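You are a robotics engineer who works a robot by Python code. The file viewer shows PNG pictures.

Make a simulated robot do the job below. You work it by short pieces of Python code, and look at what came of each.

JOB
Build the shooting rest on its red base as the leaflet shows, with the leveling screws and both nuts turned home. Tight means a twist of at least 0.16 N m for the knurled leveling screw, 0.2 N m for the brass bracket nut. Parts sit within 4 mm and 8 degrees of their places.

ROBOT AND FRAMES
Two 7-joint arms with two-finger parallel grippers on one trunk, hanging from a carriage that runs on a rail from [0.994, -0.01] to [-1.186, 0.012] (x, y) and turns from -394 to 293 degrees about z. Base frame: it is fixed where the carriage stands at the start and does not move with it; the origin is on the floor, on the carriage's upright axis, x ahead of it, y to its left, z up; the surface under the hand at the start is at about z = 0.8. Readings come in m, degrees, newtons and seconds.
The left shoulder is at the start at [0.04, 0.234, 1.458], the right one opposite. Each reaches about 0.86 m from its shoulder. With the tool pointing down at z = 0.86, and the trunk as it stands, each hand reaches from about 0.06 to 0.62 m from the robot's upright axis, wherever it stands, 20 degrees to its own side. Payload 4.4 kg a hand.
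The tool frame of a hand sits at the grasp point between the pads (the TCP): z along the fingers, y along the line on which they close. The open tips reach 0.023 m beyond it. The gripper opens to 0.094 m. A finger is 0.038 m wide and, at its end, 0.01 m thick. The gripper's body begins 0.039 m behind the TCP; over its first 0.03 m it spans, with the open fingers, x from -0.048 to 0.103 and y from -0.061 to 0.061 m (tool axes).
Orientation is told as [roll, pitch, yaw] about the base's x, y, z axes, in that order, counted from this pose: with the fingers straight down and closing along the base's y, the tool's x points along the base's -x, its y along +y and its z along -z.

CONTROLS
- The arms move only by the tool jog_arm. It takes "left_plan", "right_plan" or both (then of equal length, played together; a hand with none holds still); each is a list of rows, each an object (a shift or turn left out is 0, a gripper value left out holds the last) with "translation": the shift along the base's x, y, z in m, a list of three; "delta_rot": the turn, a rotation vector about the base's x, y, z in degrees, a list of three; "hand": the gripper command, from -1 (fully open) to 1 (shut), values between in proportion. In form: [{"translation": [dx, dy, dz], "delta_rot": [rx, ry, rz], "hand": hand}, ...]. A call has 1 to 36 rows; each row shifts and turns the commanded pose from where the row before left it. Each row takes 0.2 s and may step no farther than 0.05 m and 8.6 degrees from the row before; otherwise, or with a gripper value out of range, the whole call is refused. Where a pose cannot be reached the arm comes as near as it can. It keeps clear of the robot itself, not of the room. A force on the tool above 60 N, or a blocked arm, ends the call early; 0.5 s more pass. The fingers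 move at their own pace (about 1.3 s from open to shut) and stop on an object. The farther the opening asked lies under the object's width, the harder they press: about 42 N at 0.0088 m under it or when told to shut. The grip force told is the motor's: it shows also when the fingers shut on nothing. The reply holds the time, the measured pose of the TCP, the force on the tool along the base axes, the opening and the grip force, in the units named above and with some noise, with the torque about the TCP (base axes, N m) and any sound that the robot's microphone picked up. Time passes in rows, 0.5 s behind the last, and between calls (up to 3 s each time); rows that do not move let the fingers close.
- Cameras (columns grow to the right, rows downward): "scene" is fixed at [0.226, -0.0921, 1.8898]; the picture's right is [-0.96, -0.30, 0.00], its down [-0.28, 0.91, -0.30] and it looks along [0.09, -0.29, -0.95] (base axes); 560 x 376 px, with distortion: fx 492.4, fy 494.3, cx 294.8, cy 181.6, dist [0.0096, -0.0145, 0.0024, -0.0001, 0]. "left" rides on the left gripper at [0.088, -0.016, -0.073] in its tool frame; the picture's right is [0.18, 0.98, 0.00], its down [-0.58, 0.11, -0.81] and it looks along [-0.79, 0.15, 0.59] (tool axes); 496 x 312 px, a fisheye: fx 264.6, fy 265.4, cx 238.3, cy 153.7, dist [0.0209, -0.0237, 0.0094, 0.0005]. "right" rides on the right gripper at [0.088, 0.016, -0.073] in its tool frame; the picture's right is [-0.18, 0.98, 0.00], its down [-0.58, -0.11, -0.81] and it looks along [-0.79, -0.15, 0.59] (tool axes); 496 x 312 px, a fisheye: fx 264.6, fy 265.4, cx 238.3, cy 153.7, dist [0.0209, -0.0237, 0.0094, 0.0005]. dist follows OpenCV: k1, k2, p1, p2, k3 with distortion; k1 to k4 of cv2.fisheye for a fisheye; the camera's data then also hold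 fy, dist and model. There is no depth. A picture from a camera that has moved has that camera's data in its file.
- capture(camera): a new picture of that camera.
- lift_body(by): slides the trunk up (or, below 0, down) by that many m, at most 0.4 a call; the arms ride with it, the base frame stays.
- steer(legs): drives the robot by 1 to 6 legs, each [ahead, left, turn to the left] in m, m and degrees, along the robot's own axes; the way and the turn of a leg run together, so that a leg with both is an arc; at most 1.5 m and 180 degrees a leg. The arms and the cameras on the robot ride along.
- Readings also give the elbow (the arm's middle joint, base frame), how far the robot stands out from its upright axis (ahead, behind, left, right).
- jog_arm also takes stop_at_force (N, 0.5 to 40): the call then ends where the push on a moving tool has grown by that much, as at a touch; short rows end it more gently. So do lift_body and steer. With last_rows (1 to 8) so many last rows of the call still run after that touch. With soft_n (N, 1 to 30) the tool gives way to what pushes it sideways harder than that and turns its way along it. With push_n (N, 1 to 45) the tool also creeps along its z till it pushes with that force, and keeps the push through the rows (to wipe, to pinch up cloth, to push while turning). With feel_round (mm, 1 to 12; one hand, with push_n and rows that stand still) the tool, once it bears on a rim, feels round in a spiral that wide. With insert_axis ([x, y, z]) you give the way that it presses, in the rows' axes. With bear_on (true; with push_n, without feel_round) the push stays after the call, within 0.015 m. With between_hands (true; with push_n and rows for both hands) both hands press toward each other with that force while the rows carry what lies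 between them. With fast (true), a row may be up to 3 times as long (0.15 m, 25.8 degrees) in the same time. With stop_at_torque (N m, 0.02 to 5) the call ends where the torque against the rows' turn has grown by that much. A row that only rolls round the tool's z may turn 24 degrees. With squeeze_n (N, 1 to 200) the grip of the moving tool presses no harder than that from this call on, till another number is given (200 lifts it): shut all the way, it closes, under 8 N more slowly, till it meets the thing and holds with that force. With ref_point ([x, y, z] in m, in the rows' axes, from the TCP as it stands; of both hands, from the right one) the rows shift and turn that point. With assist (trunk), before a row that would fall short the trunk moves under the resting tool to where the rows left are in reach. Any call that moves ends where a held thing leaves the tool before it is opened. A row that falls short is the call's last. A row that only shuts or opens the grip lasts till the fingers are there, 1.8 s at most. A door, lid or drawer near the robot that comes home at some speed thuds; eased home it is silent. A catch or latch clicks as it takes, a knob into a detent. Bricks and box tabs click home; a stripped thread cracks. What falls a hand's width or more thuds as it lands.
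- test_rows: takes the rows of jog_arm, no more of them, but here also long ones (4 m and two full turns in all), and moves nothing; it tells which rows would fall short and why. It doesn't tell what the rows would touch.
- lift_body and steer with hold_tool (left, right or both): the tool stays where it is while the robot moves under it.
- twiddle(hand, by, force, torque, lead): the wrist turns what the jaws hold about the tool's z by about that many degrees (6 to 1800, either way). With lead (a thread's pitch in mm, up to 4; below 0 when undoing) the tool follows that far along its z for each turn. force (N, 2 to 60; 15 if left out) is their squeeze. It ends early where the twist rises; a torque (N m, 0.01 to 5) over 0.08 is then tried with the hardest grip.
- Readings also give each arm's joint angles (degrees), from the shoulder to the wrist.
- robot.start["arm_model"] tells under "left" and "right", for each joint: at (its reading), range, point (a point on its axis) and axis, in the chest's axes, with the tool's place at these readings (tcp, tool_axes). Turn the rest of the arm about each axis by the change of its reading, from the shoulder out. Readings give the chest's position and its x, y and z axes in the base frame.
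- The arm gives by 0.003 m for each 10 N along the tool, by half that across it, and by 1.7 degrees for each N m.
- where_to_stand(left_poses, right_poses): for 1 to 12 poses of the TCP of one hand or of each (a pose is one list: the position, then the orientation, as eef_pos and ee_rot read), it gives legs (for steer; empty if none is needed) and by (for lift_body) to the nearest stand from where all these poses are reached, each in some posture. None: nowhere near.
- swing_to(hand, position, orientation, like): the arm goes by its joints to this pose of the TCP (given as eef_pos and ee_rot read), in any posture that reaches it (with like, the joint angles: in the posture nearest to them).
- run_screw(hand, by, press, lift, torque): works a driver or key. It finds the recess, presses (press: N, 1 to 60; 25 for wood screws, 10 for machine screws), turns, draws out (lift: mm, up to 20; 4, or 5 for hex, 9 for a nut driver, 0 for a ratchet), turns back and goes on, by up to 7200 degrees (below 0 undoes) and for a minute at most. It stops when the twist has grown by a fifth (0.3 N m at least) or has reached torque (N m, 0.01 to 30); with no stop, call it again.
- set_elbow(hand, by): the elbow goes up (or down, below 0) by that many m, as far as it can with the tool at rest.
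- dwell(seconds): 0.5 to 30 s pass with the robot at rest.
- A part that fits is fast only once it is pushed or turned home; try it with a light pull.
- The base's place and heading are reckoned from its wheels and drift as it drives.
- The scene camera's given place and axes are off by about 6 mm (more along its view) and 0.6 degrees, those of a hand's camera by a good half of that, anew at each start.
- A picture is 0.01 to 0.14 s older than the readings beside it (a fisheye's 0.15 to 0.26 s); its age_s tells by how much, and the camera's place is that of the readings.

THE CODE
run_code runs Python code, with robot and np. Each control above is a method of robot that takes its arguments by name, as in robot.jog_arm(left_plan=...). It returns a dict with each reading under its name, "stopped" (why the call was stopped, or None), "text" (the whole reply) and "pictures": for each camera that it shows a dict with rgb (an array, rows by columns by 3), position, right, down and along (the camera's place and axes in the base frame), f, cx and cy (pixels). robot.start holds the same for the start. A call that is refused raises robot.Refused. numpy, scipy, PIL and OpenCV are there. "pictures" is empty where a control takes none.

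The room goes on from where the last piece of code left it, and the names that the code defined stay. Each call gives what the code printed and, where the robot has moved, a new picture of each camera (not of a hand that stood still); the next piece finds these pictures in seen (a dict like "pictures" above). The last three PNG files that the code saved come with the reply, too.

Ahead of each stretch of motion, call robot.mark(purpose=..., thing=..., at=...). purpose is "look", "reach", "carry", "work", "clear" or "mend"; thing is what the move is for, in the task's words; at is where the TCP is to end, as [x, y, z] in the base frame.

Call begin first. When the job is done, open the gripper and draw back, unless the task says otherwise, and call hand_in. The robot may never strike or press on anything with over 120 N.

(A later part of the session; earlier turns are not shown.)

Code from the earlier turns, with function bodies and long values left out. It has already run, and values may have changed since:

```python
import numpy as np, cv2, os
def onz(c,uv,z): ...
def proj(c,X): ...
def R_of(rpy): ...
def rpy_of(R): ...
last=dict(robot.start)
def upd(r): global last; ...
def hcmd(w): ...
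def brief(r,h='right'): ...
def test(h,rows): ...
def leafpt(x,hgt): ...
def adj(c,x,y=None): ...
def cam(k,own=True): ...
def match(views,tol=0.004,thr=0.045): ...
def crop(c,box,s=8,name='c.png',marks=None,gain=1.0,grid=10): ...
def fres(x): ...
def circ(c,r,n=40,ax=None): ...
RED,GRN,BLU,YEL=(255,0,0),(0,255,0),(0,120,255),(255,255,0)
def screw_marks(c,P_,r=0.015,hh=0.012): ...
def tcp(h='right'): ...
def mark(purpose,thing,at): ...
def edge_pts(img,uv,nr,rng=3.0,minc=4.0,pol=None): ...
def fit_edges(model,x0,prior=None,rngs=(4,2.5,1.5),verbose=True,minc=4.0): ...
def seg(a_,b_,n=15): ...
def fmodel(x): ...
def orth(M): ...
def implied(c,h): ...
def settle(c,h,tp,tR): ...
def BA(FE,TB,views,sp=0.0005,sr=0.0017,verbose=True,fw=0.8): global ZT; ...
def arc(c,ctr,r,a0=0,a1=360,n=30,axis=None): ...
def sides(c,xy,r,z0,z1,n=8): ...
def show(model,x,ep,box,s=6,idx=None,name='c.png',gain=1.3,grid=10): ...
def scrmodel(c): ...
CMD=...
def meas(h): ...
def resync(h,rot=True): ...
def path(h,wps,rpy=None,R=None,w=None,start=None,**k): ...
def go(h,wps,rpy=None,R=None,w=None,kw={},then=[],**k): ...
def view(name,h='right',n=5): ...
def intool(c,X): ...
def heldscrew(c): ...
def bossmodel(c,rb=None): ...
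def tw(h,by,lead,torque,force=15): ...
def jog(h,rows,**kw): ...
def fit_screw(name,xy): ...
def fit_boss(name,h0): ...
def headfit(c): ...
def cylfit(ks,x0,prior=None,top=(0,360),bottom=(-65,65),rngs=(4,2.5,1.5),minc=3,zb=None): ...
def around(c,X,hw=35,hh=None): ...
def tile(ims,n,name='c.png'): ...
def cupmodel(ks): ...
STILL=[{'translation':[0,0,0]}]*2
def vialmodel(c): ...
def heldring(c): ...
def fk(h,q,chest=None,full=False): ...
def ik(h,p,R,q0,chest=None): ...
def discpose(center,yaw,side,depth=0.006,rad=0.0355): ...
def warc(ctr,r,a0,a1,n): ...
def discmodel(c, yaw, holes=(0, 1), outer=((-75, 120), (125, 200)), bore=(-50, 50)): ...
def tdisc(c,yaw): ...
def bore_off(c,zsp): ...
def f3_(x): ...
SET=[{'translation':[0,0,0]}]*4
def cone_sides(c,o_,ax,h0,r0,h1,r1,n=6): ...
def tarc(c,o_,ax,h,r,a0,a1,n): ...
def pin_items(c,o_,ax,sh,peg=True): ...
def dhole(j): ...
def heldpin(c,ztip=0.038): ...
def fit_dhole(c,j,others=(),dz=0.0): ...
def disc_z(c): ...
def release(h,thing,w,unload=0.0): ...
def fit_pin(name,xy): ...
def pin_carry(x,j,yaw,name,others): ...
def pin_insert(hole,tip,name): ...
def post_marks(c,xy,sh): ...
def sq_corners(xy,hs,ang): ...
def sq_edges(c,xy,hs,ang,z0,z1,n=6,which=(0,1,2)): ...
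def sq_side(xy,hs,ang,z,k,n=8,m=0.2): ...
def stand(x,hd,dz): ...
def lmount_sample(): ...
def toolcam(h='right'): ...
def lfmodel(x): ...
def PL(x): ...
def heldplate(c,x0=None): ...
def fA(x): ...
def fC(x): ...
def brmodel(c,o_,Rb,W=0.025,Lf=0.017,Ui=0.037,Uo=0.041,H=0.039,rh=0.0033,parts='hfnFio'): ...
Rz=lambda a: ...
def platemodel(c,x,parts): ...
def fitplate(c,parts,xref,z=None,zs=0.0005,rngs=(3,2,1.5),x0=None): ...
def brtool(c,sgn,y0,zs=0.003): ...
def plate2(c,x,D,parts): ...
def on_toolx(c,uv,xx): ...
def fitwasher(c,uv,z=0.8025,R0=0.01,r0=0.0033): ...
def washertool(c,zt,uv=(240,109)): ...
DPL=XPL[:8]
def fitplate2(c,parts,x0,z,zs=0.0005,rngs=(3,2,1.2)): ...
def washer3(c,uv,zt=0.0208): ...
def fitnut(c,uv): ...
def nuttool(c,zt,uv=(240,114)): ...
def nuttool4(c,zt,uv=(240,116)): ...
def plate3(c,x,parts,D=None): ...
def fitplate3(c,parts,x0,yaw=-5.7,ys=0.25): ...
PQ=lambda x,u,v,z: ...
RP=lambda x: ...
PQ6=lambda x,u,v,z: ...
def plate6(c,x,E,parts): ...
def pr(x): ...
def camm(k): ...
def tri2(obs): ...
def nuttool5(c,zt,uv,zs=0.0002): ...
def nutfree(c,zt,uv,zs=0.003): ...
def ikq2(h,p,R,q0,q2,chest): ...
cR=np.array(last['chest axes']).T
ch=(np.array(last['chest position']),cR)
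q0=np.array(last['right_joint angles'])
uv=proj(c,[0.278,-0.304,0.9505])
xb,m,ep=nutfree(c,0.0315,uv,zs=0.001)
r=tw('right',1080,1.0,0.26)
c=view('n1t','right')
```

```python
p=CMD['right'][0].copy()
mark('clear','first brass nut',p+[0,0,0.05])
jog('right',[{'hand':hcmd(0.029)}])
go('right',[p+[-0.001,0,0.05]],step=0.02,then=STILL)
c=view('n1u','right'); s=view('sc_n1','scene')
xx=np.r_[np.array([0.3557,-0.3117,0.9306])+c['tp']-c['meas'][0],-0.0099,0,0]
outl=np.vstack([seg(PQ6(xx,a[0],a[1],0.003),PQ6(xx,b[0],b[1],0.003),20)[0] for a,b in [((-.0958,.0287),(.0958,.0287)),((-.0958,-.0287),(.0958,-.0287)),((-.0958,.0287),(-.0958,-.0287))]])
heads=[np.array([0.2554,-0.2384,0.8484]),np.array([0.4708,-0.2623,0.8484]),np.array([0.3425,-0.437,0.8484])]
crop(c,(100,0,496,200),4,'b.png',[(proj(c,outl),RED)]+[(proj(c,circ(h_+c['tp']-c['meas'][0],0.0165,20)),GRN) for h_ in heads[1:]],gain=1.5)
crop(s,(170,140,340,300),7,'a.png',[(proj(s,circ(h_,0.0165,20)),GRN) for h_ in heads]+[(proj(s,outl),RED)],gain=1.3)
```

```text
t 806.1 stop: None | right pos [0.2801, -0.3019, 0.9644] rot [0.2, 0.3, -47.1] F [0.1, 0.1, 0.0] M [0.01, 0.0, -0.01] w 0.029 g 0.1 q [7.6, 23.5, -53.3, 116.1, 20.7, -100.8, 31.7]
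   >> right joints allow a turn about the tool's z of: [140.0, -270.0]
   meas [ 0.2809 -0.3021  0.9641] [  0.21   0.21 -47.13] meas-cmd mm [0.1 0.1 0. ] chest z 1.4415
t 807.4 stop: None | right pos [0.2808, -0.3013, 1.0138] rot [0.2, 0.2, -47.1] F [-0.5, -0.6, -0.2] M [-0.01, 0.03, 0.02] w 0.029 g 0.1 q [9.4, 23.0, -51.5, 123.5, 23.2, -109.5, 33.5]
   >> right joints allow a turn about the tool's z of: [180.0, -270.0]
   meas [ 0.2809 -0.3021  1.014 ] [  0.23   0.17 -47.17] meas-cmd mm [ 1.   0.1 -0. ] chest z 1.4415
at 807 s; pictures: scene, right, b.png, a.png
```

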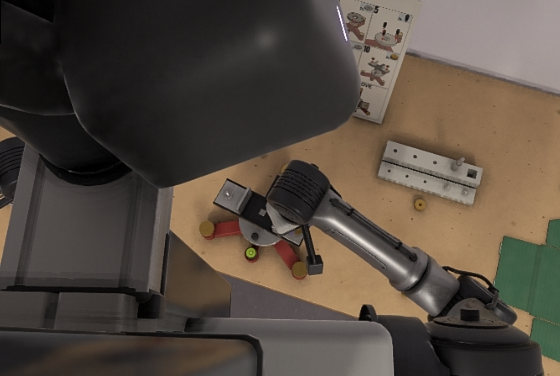

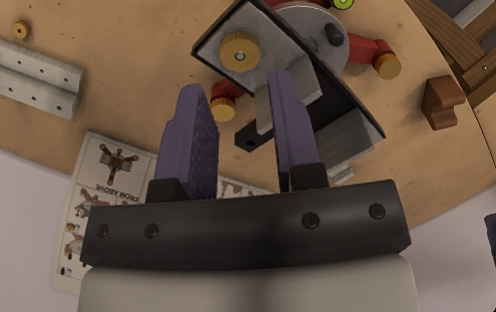

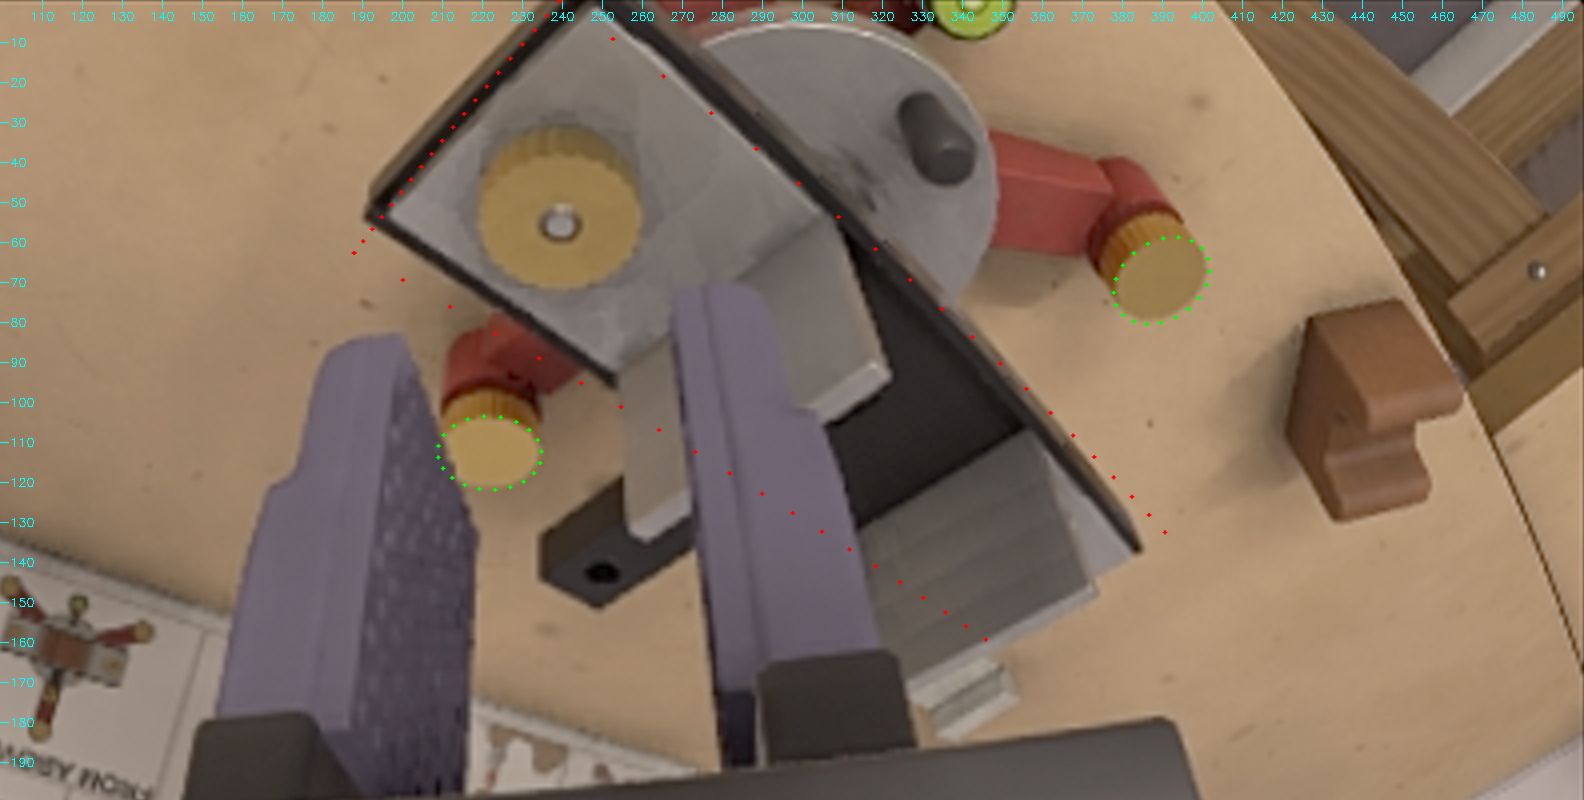

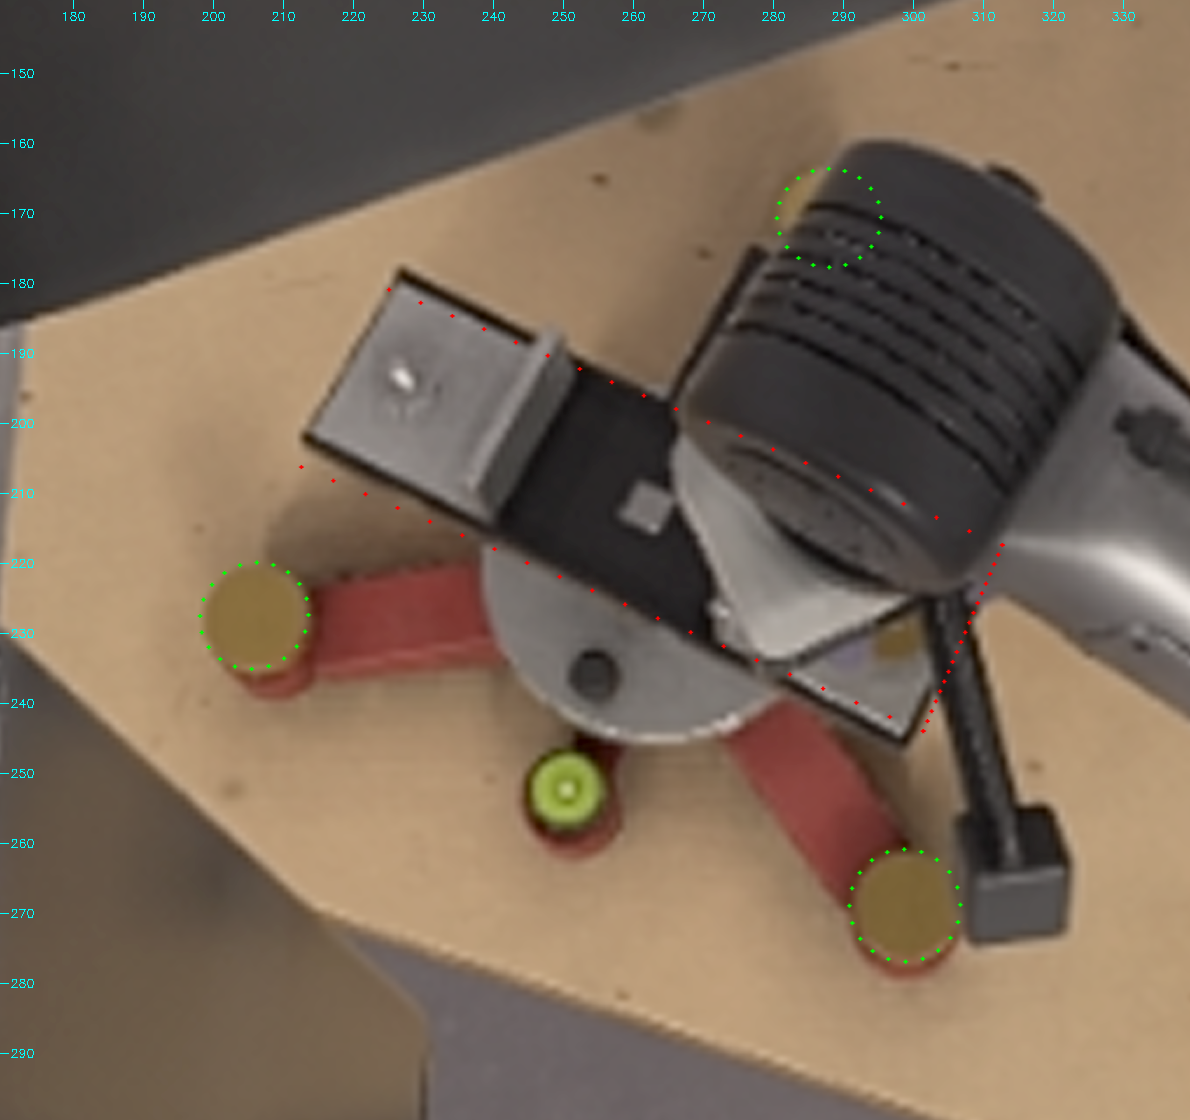

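```python
def plate7(c,x,parts):
    s,rs,hs,hL,hw,hl,tb,wi=DPL; img=c['rgb']; Q=lambda u,v,z:PQ6(x,u,v,z); out=[]
    for a,b,n in parts: out.append((img,c,*seg(Q(*a),Q(*b),n)))
    return out
s_,rs,hs,hL,hw,hl,tb,wi=DPL
c=cam('n1u')
pr7=[((-hL,-0.026,-tb),(-hL,0.018,-tb),12),((-0.092,-hw,hl),(-0.045,-hw,hl),12),((0.055,hw,hl),(0.094,hw,hl),10),((-0.08,hw,-tb),(-0.03,hw,-tb),10),((0.03,hw,-tb),(0.06,hw,-tb),6)]
dm=c['tp']-c['meas'][0]
m=lambda x:plate7(c,x,pr7)
x0=np.r_[np.array([0.3565,-0.3117,0.9306])+dm,np.radians(-10)/10,0,0]
x,ep=fit_edges(m,x0,lambda x:[(x[2]-0.9306-dm[2])/0.0005,x[4]/0.002,x[5]/0.001],rngs=(4,2.5,1.2),minc=2.5)
print(x[:3]-dm,np.degrees(x[3:]*10)); print('S1',PQ6(x,0.0776,0,0.0195)-dm,'S2',PQ6(x,-0.0776,0,0.0195)-dm)
show(m,x,ep,(170,0,420,170),6,name='b.png',gain=1.6)
print('scene S1',onz(cam('sc_n1'),(227,193.6),0.95))
```

```text
fit [ 0.3545 -0.3121  0.9306 -0.0172  0.0004 -0.0001] sd [0.09 0.12 0.44 0.2  0.69 0.77] n [11, 12, 10, 10, 6] med px 0.04736039749434386
[ 0.3556 -0.312   0.9305] [-9.8607  0.2445 -0.072 ]
S1 [ 0.4321 -0.3253  0.9497] S2 [ 0.2792 -0.2987  0.9504]
scene S1 [ 0.4308 -0.3219  0.95  ]
at 807 s; pictures: b.png
```

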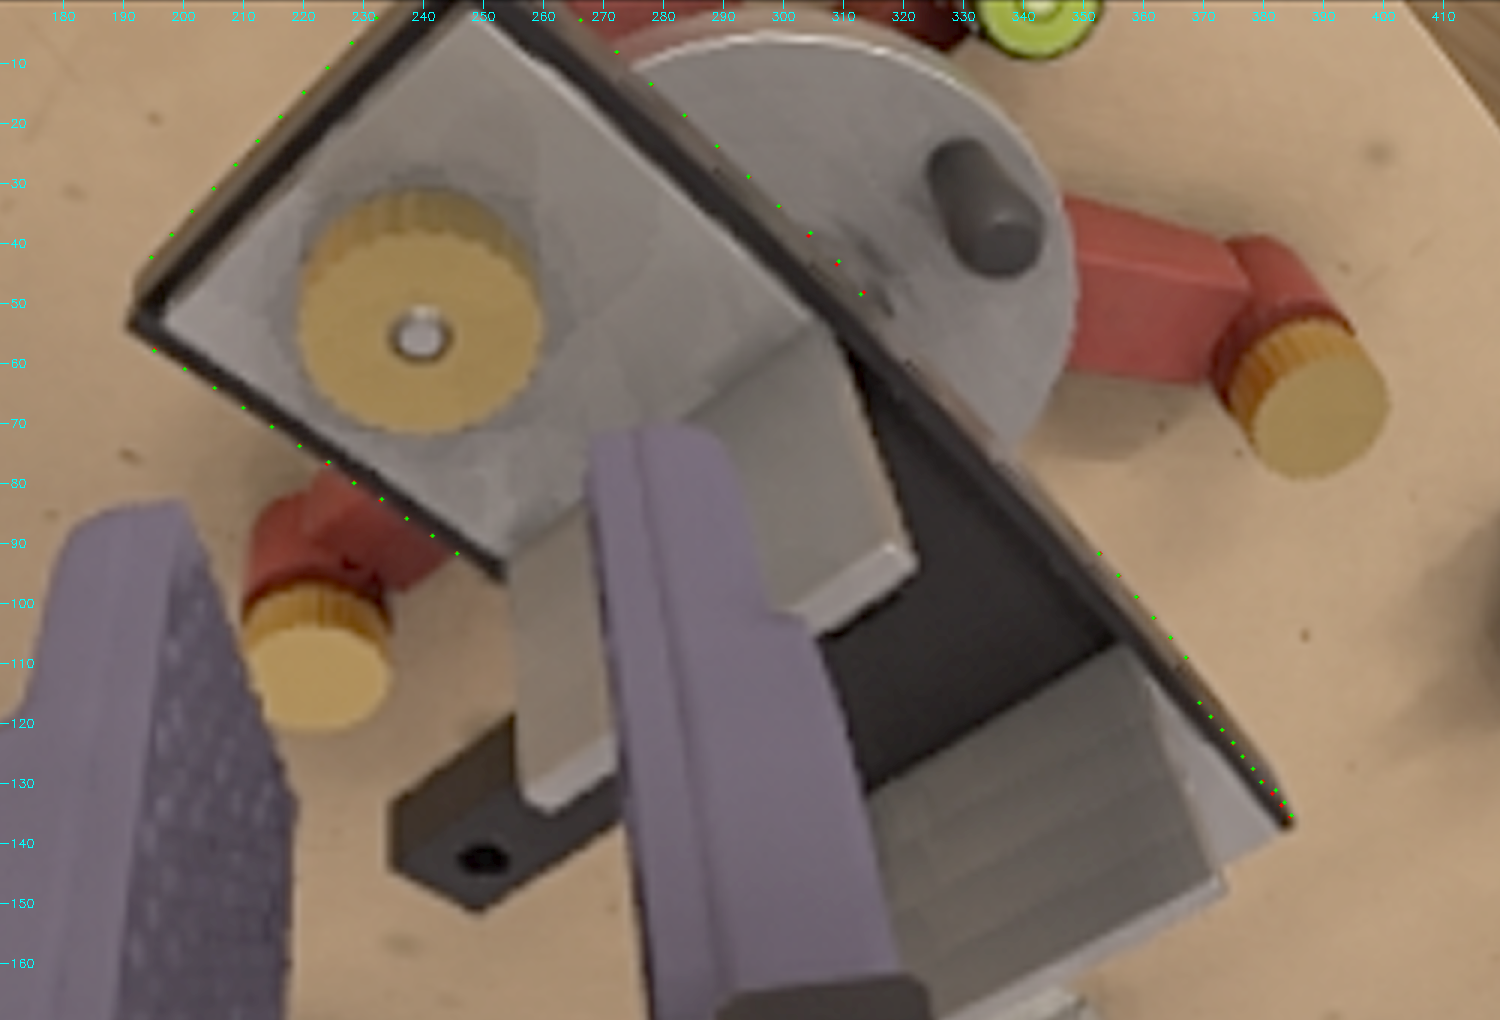

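```python
N2=np.array([0.0392,-0.4625])
mark('reach','second brass nut',[*N2,0.8255])
rows=path('right',[[0.15,-0.39,1.0],[*N2,0.92],[*N2,0.863]],rpy=[0,0,-5],w=0.036,blend=0.05,step=0.035,rot_span=(0,0.85))
r=test('right',rows)
if 'every row' in r['text']:
    jog('right',rows+SET)
    c=view('n2a','right')
    def nutworld(c,uv,z=0.8122):
        z0=z+(c['tp'][2]-c['meas'][0][2]); img=c['rgb']; p=onz(c,uv,z0)
        m=lambda x:[(img,c,*arc(c,[x[0],x[1],z0],x[2],0,360,60)),(img,c,*arc(c,[x[0],x[1],z0],0.0031,0,360,18))]
        x,ep=fit_edges(m,[p[0],p[1],0.0122],rngs=(3,1.5)); return x,m,ep
    crop(c,(0,0,496,312),3,'a.png',[(proj(c,circ([*N2,0.812],0.0122)),RED)],gain=1.3,grid=20)
```

```text
13 rows: every row is in reach
t 810.9 stop: None | right pos [0.04, -0.4615, 0.8637] rot [0.0, 0.2, -4.9] F [0.6, -0.3, -0.1] M [0.0, -0.01, 0.0] w 0.0362 g 0.1 q [12.6, 47.9, -48.8, 88.0, 44.9, -65.0, -37.1]
   >> right joints allow a turn about the tool's z of: [270.0, -150.0]
   meas [ 0.04   -0.4621  0.8636] [ 0.08  0.18 -4.93] meas-cmd mm [0.8 0.4 0.6] chest z 1.4415
at 811 s; pictures: scene, right, a.png
```

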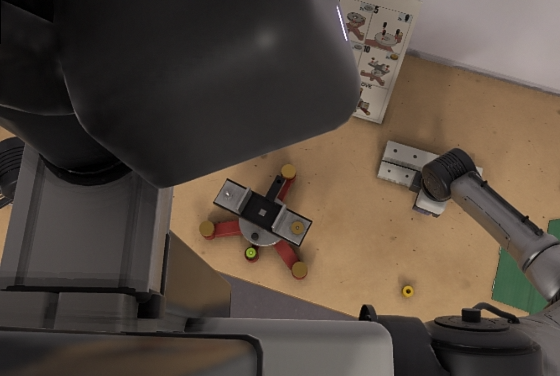

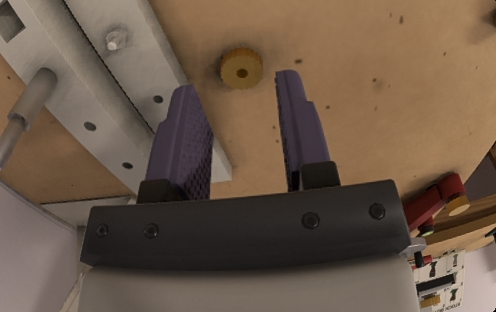

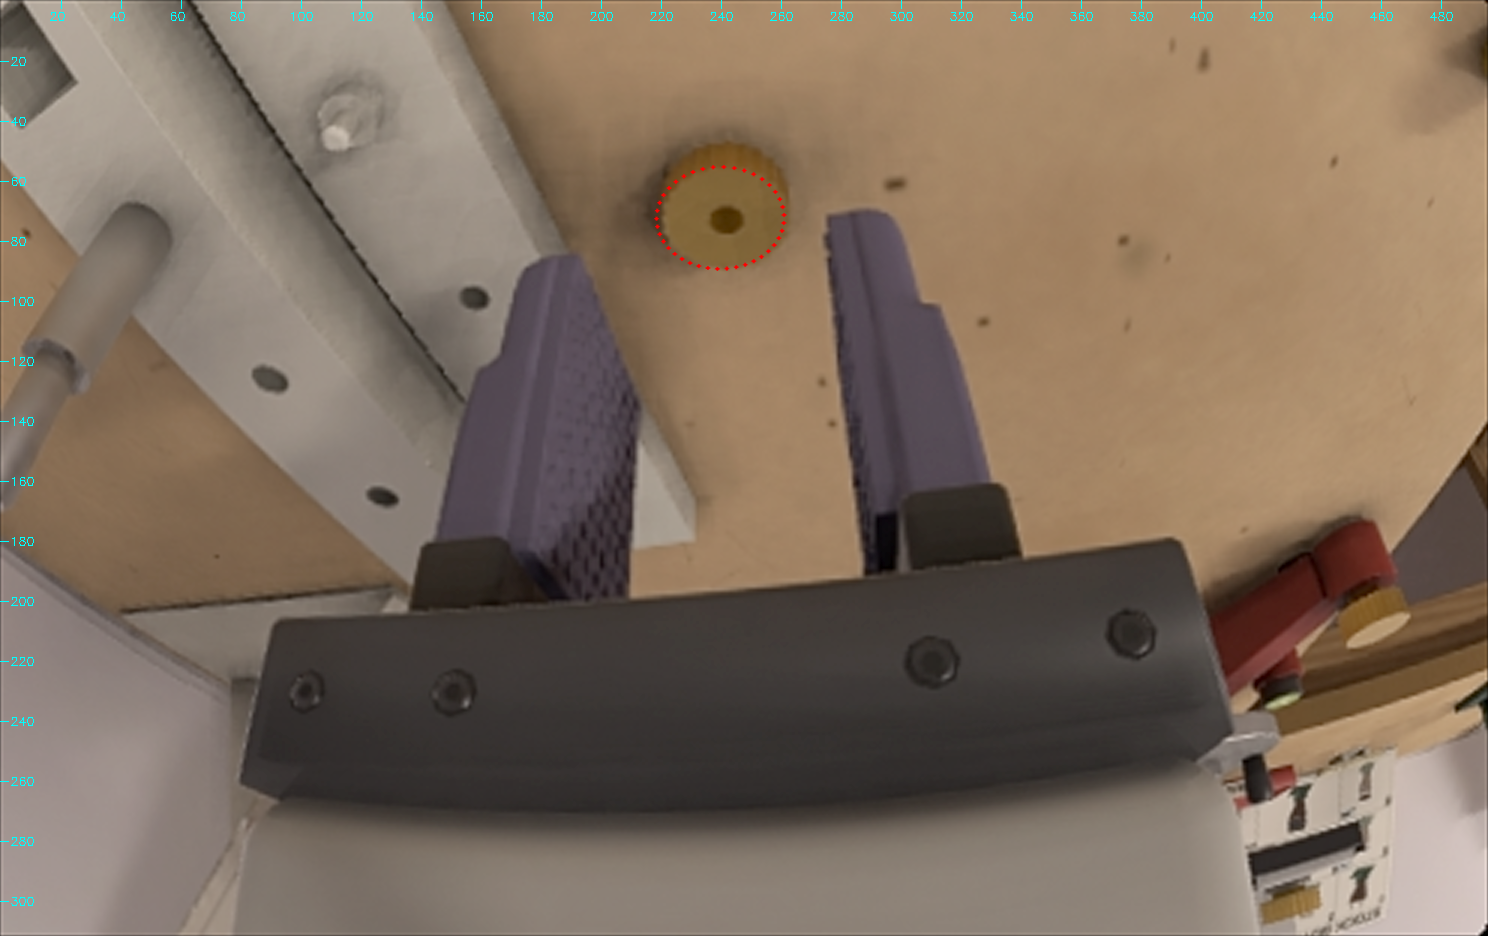

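```python
c=cam('n2a'); xn,m,ep=nutworld(c,(241.7,73))
g=[xn[0]+0.0004,xn[1],0.8262]
mark('reach','second brass nut',g)
go('right',[[g[0],g[1],0.845],g],w=0.033,step=0.015,blend=0.01,then=STILL)
c=view('n2b','right'); zt=c['meas'][0][2]-0.8122
xb,m,ep=nutfree(c,zt,proj(c,c['tp']+c['tR']@[0,0,zt]),zs=0.0005)
show(m,xb,ep,(150,40,350,180),6,name='b.png',gain=1.4)
```

```text
fit [ 0.0398 -0.4614  0.0122] sd [0.06 0.05 0.04] n [60, 18] med px 0.21348581596503366
t 812.2 stop: None | right pos [0.0406, -0.4613, 0.8258] rot [0.0, 0.2, -4.9] F [0.3, -1.0, 0.2] M [0.03, -0.02, -0.01] w 0.0329 g 0.1 q [12.8, 44.0, -49.9, 80.1, 43.9, -60.8, -39.9]
   >> right joints allow a turn about the tool's z of: [280.0, -150.0]
   meas [ 0.0403 -0.4612  0.8254] [ 0.02  0.24 -4.85] meas-cmd mm [ 0.1  0.3 -0.8] chest z 1.4415
fit [0.0004 0.0001 0.0128] sd [0.22 0.07 0.22] n [60, 10, 16] med px 0.21422129987090024
at 812 s; pictures: scene, right, b.png
```

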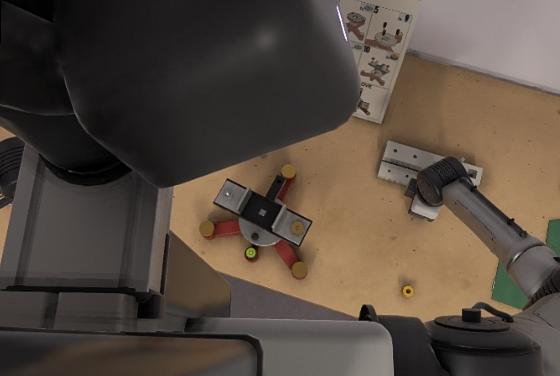

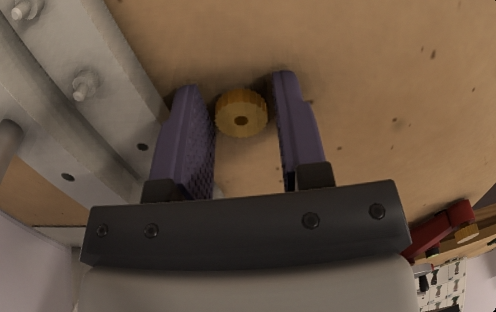

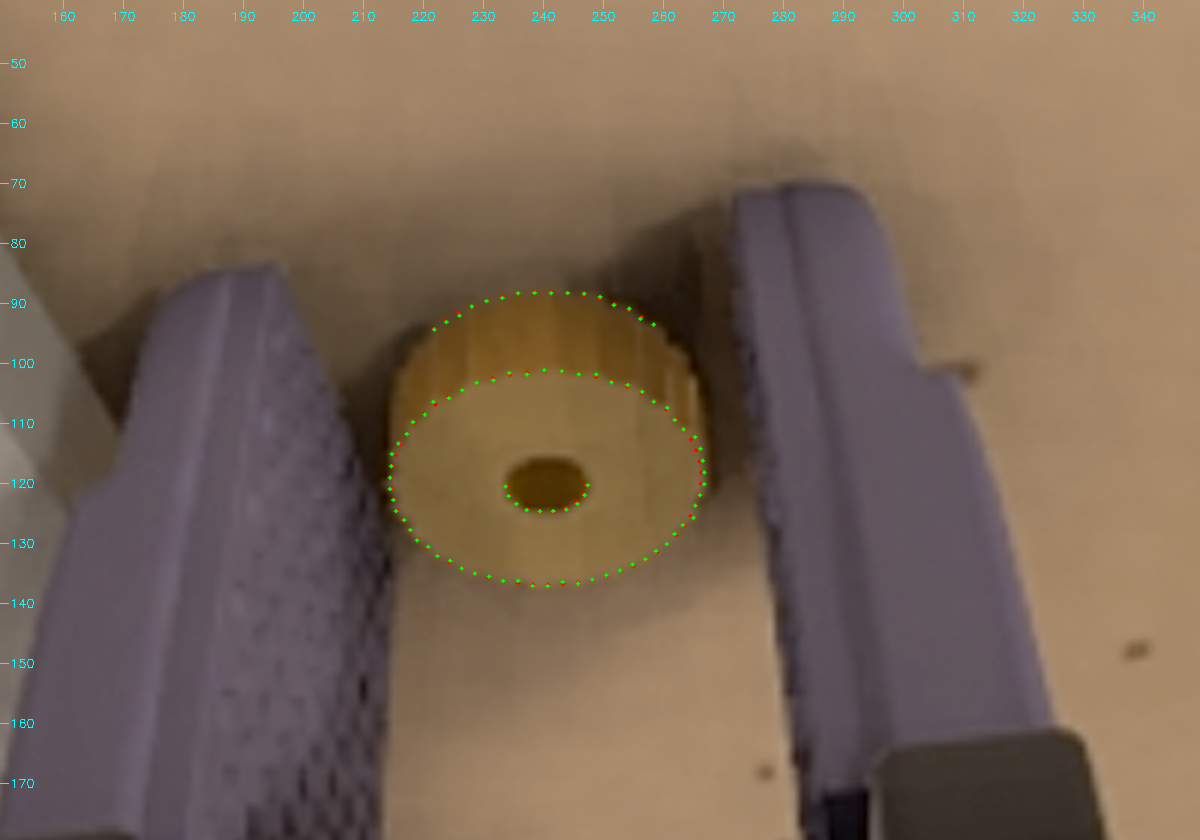

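```python
jog('right',[{'translation':[-0.0002,0,0.0008]},{'hand':1.0}]+STILL,squeeze_n=30)
c=view('n2g','right'); zt=c['meas'][0][2]-0.8122
NT,m,ep=nuttool5(c,zt,proj(c,c['tp']+c['tR']@[0,0,zt]),zs=0.0003)
S1=np.array([0.4325,-0.3253]); p=CMD['right'][0].copy()
rows=path('right',[[p[0],p[1],0.93],[0.28,-0.40,1.025],[*S1,1.025],[*S1,0.979]],rpy=[0,0,80],blend=0.05,step=0.035,rot_span=(0.15,0.85))
r=test('right',rows)
if 'every row' in r['text'] and abs(last['right_gripper_width']-0.022)<0.002:
    mark('carry','second brass nut',[*S1,0.967])
    jog('right',rows+SET)
    c=view('n2h','right')
    crop(c,(0,0,496,200),4,'a.png',gain=1.6,grid=20)
```

```text
t 813.7 stop: None | right pos [0.0397, -0.4609, 0.8266] rot [0.0, 0.2, -4.9] F [-0.6, -0.2, 0.1] M [-0.02, 0.02, 0.02] w 0.0234 g 25.3 q [12.8, 44.1, -49.9, 80.3, 43.9, -60.9, -39.8]
   >> right joints allow a turn about the tool's z of: [280.0, -150.0]
   meas [ 0.0401 -0.4611  0.8261] [-0.    0.21 -4.84] meas-cmd mm [ 0.1  0.4 -0.9] chest z 1.4415
fit [0.0006 0.0001 0.0141] sd [0.26 0.08 0.27] n [16, 16, 18, 16] med px 0.23377824172406536
20 rows: every row is in reach
t 818.6 stop: None | right pos [0.4323, -0.3235, 0.9788] rot [0.1, -0.1, 79.6] F [0.0, 0.3, -0.1] M [-0.01, 0.01, -0.02] w 0.0234 g 24.8 q [37.5, 9.7, -80.0, 95.7, 38.6, -93.1, -73.8]
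   >> right joints allow a turn about the tool's z of: [160.0, -130.0]
   meas [ 0.4321 -0.324   0.9783] [ 0.13 -0.08 79.65] meas-cmd mm [-0.4  1.3 -0.7] chest z 1.4415
at 819 s; pictures: scene, right, a.png
```

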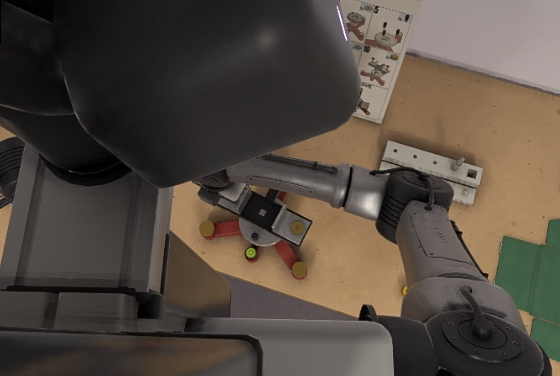

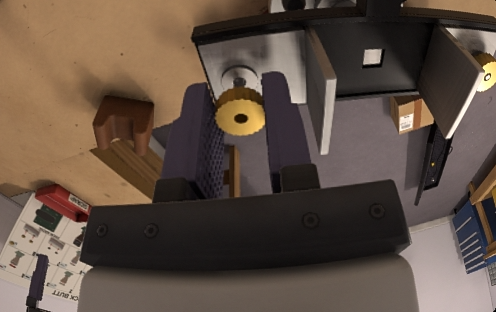

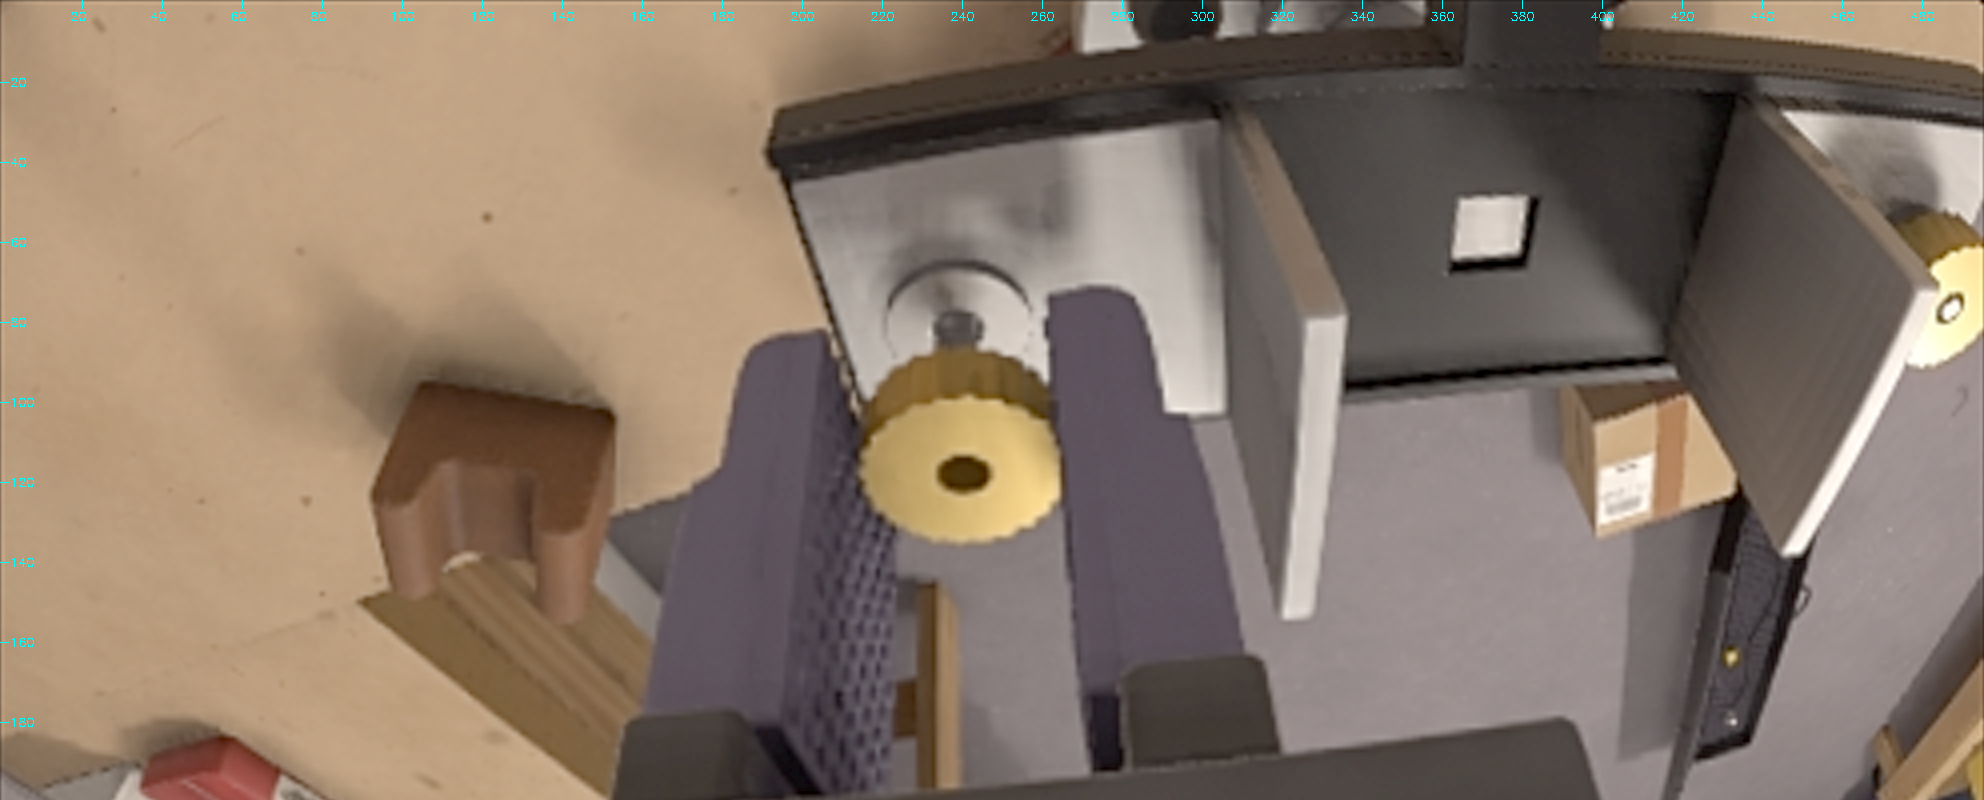

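```python
c=cam('n2h'); dm=c['tp']-c['meas'][0]
pp6=[('end',-1,0.022,0.0),('far',-0.02,0.012),('nb',-0.092,-0.055),('nb',0.03,0.08),('nl',-0.03,-0.015)]
x,m,ep=fitplate3(c,pp6,np.r_[np.array([0.3556,-0.312,0.9305])+dm,np.radians(170.1)/10,0],yaw=170.1,ys=0.3)
NT,m2,ep2=nuttool5(c,0.014,(240.3,117.6),zs=0.0002)
st=PQ(x,-DPL[0],0,0.0195); wc=c['tp']+c['tR']@NT; print('centre',x[:3]-dm,'stud top - nut mm',(st-wc)*1e3)
zw=PQ(x,-DPL[0],0,0.0063)[2]
mw=lambda y:[(c['rgb'],c,*arc(c,[y[0],y[1],zw],0.01,-100,100,30)),(c['rgb'],c,*arc(c,[y[2],y[3],zw],0.0033,-100,100,14))]
y,epw=fit_edges(mw,np.r_[st[:2],st[:2]],rngs=(2,1.2)); print('washer-nut',(y[:2]-wc[:2])*1e3,(y[2:]-wc[:2])*1e3)
show(m,x,ep,(180,0,496,140),6,name='a.png',gain=1.4)
crop(c,(205,55,280,140),11,'b.png',[(proj(c,circ(st,0.0026,16)),RED),(proj(c,circ(PQ(x,-DPL[0],0,0.0063),0.01,36)),GRN),(proj(c,circ(PQ(x,-DPL[0],0,0.0063),0.0026,16)),GRN),(proj(c,circ(wc,0.0031,16)),BLU)],gain=1.0)
```

```text
fit [ 0.3559 -0.3144  0.9315  0.2969 -0.0002] sd [0.23 0.12 0.22 0.42 0.93] n [8, 10, 12, 12, 10] med px 0.10311491577712276
  yaw 170.1 pitch -0.11
fit [0.0006 0.0001 0.014 ] sd [0.17 0.08 0.17] n [16, 16, 18, 16] med px 0.20895539764484353
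centre [ 0.3555 -0.3131  0.9308] stud top - nut mm [ -0.0756  -1.821  -14.2113]
fit [ 0.432  -0.3279  0.4325 -0.3264] sd [0.07 0.06 0.15 0.11] n [30, 14] med px 0.1708846619538316
washer-nut [-0.2621 -1.9794] [ 0.2156 -0.5119]
at 819 s; pictures: a.png, b.png
```

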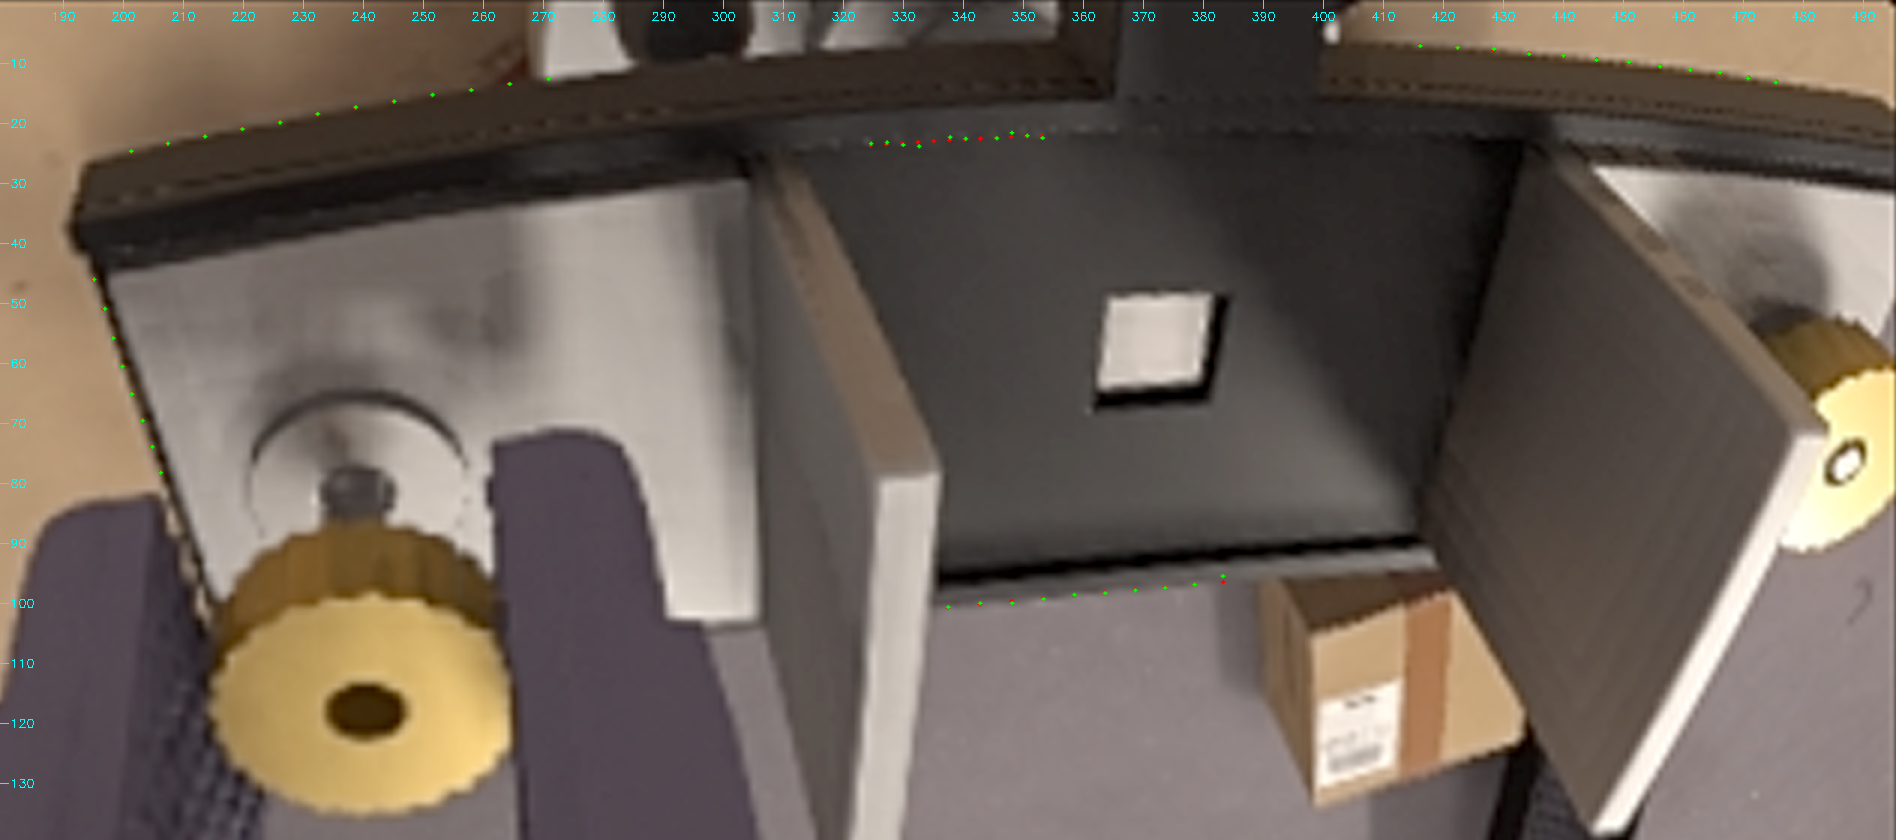

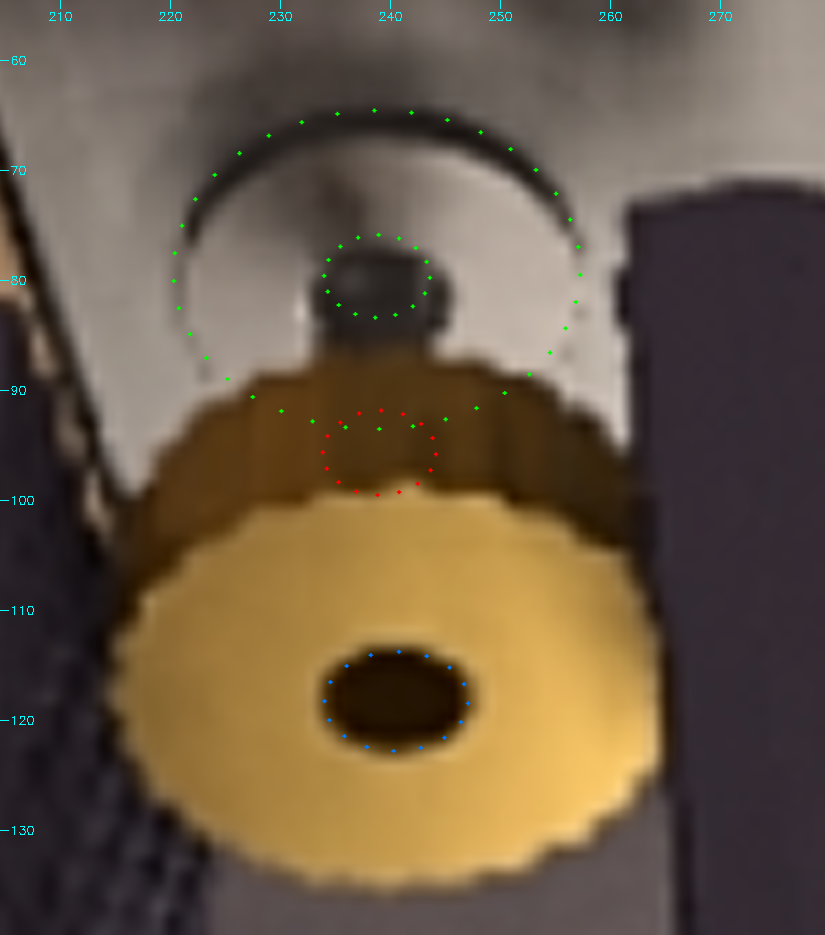

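```python
rows=[{'translation':[0,-0.0017,-0.0005]}]+[{'translation':[0,0,-0.002]}]*9
r=jog('right',rows,stop_at_force=3)
c=view('n2i','right'); dm=c['tp']-c['meas'][0]
x,m,ep=fitplate3(c,pp6,np.r_[np.array([0.3556,-0.313,0.9305])+dm,np.radians(170.1)/10,-0.001],yaw=170.1,ys=0.3)
NT,m2,ep2=nuttool5(c,0.014,(240.3,117.6),zs=0.0002)
st=PQ(x,-DPL[0],0,0.0195); wc=c['tp']+c['tR']@NT; print('centre',x[:3]-dm,'stud top - nut mm',(st-wc)*1e3)
crop(c,(205,55,280,140),9,'b.png',gain=1.0)
```

```text
t 820.8 stop: stopped in row 8 (right hand): the force on the tool changed by as much as was asked; the commanded pose now lies on the row's line, as far along as the tool got | right pos [0.4325, -0.3262, 0.9681] rot [0.0, -0.1, 79.6] F [-0.2, -0.3, 1.1] M [0.03, -0.06, 0.04] w 0.0233 g 24.2 q [37.1, 9.6, -80.3, 94.1, 38.2, -91.5, -74.6]
   >> right joints allow a turn about the tool's z of: [170.0, -130.0]
   meas [ 0.4326 -0.3266  0.9678] [ 0.03 -0.12 79.68] meas-cmd mm [0.1 0.4 0. ] chest z 1.4415
fit [ 0.3562 -0.3139  0.9307  0.2971 -0.0015] sd [0.25 0.13 0.21 0.52 1.03] n [8, 10, 12, 12, 9] med px 0.09899755349275097
  yaw 170.2 pitch -0.86
fit [0.0006 0.0001 0.014 ] sd [0.18 0.07 0.17] n [16, 16, 18, 16] med px 0.20028182101048053
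centre [ 0.3563 -0.3135  0.9307] stud top - nut mm [ 0.492   0.4348 -4.7741]
at 821 s; pictures: scene, right, b.png
```

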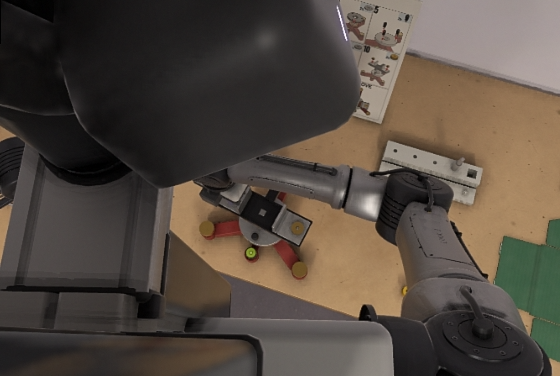

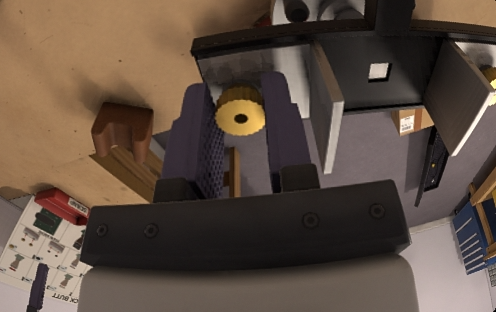

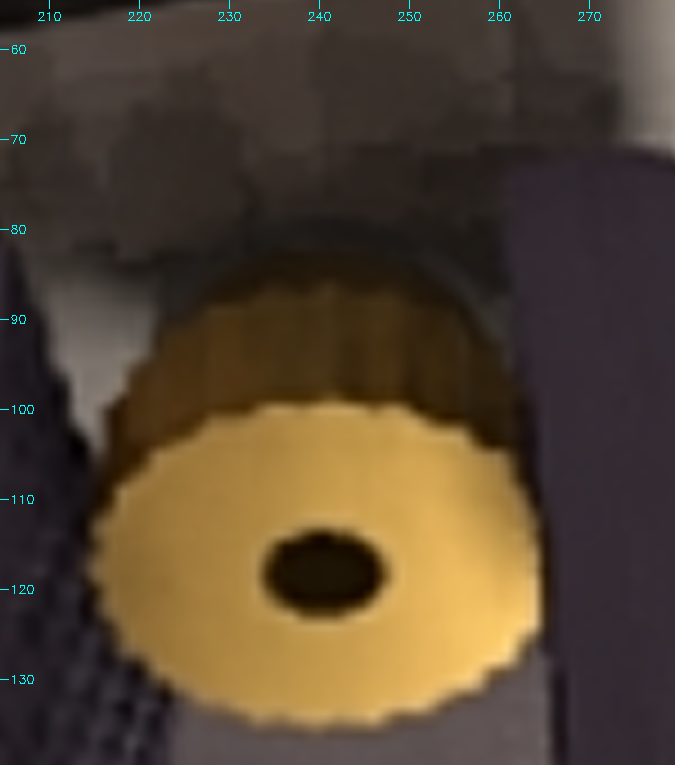

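```python
mark('work','second brass nut',[0.4326,-0.3266,0.963])
jog('right',[{'translation':[0,0,0]}],squeeze_n=200)
r=tw('right',1800,1.0,0.26)
c=view('n2j','right'); zt=0.011
crop(c,(100,0,400,200),5,'b.png',gain=1.5)
```

```text
t 821.4 stop: None | right pos [0.4324, -0.3263, 0.9682] rot [-0.2, -0.2, 79.7] F [2.9, -0.3, 0.4] M [0.02, -0.09, 0.0] w 0.0233 g 41.4 q [37.1, 9.8, -80.3, 94.3, 38.2, -91.4, -74.6]
   >> right joints allow a turn about the tool's z of: [170.0, -130.0]
   meas [ 0.4324 -0.3267  0.9679] [-0.13 -0.18 79.72] meas-cmd mm [-0.1  0.3  0.1] chest z 1.4415
t 881.9 stop: None | right pos [0.4326, -0.3287, 0.967] rot [0.0, 0.3, -71.5] F [2.9, 0.6, 0.0] M [0.03, -0.01, -0.04] w 0.0364 g 0.1 q [10.3, -4.4, -45.2, 93.6, 4.5, -104.1, 43.8]
   >> fingers rolled: 1050.0 | strokes: 7
   meas [ 0.4327 -0.329   0.966 ] [  0.03   0.3  -71.54] meas-cmd mm [ 0.2 -2.  -1.8]
at 882 s; pictures: scene, right, b.png
```

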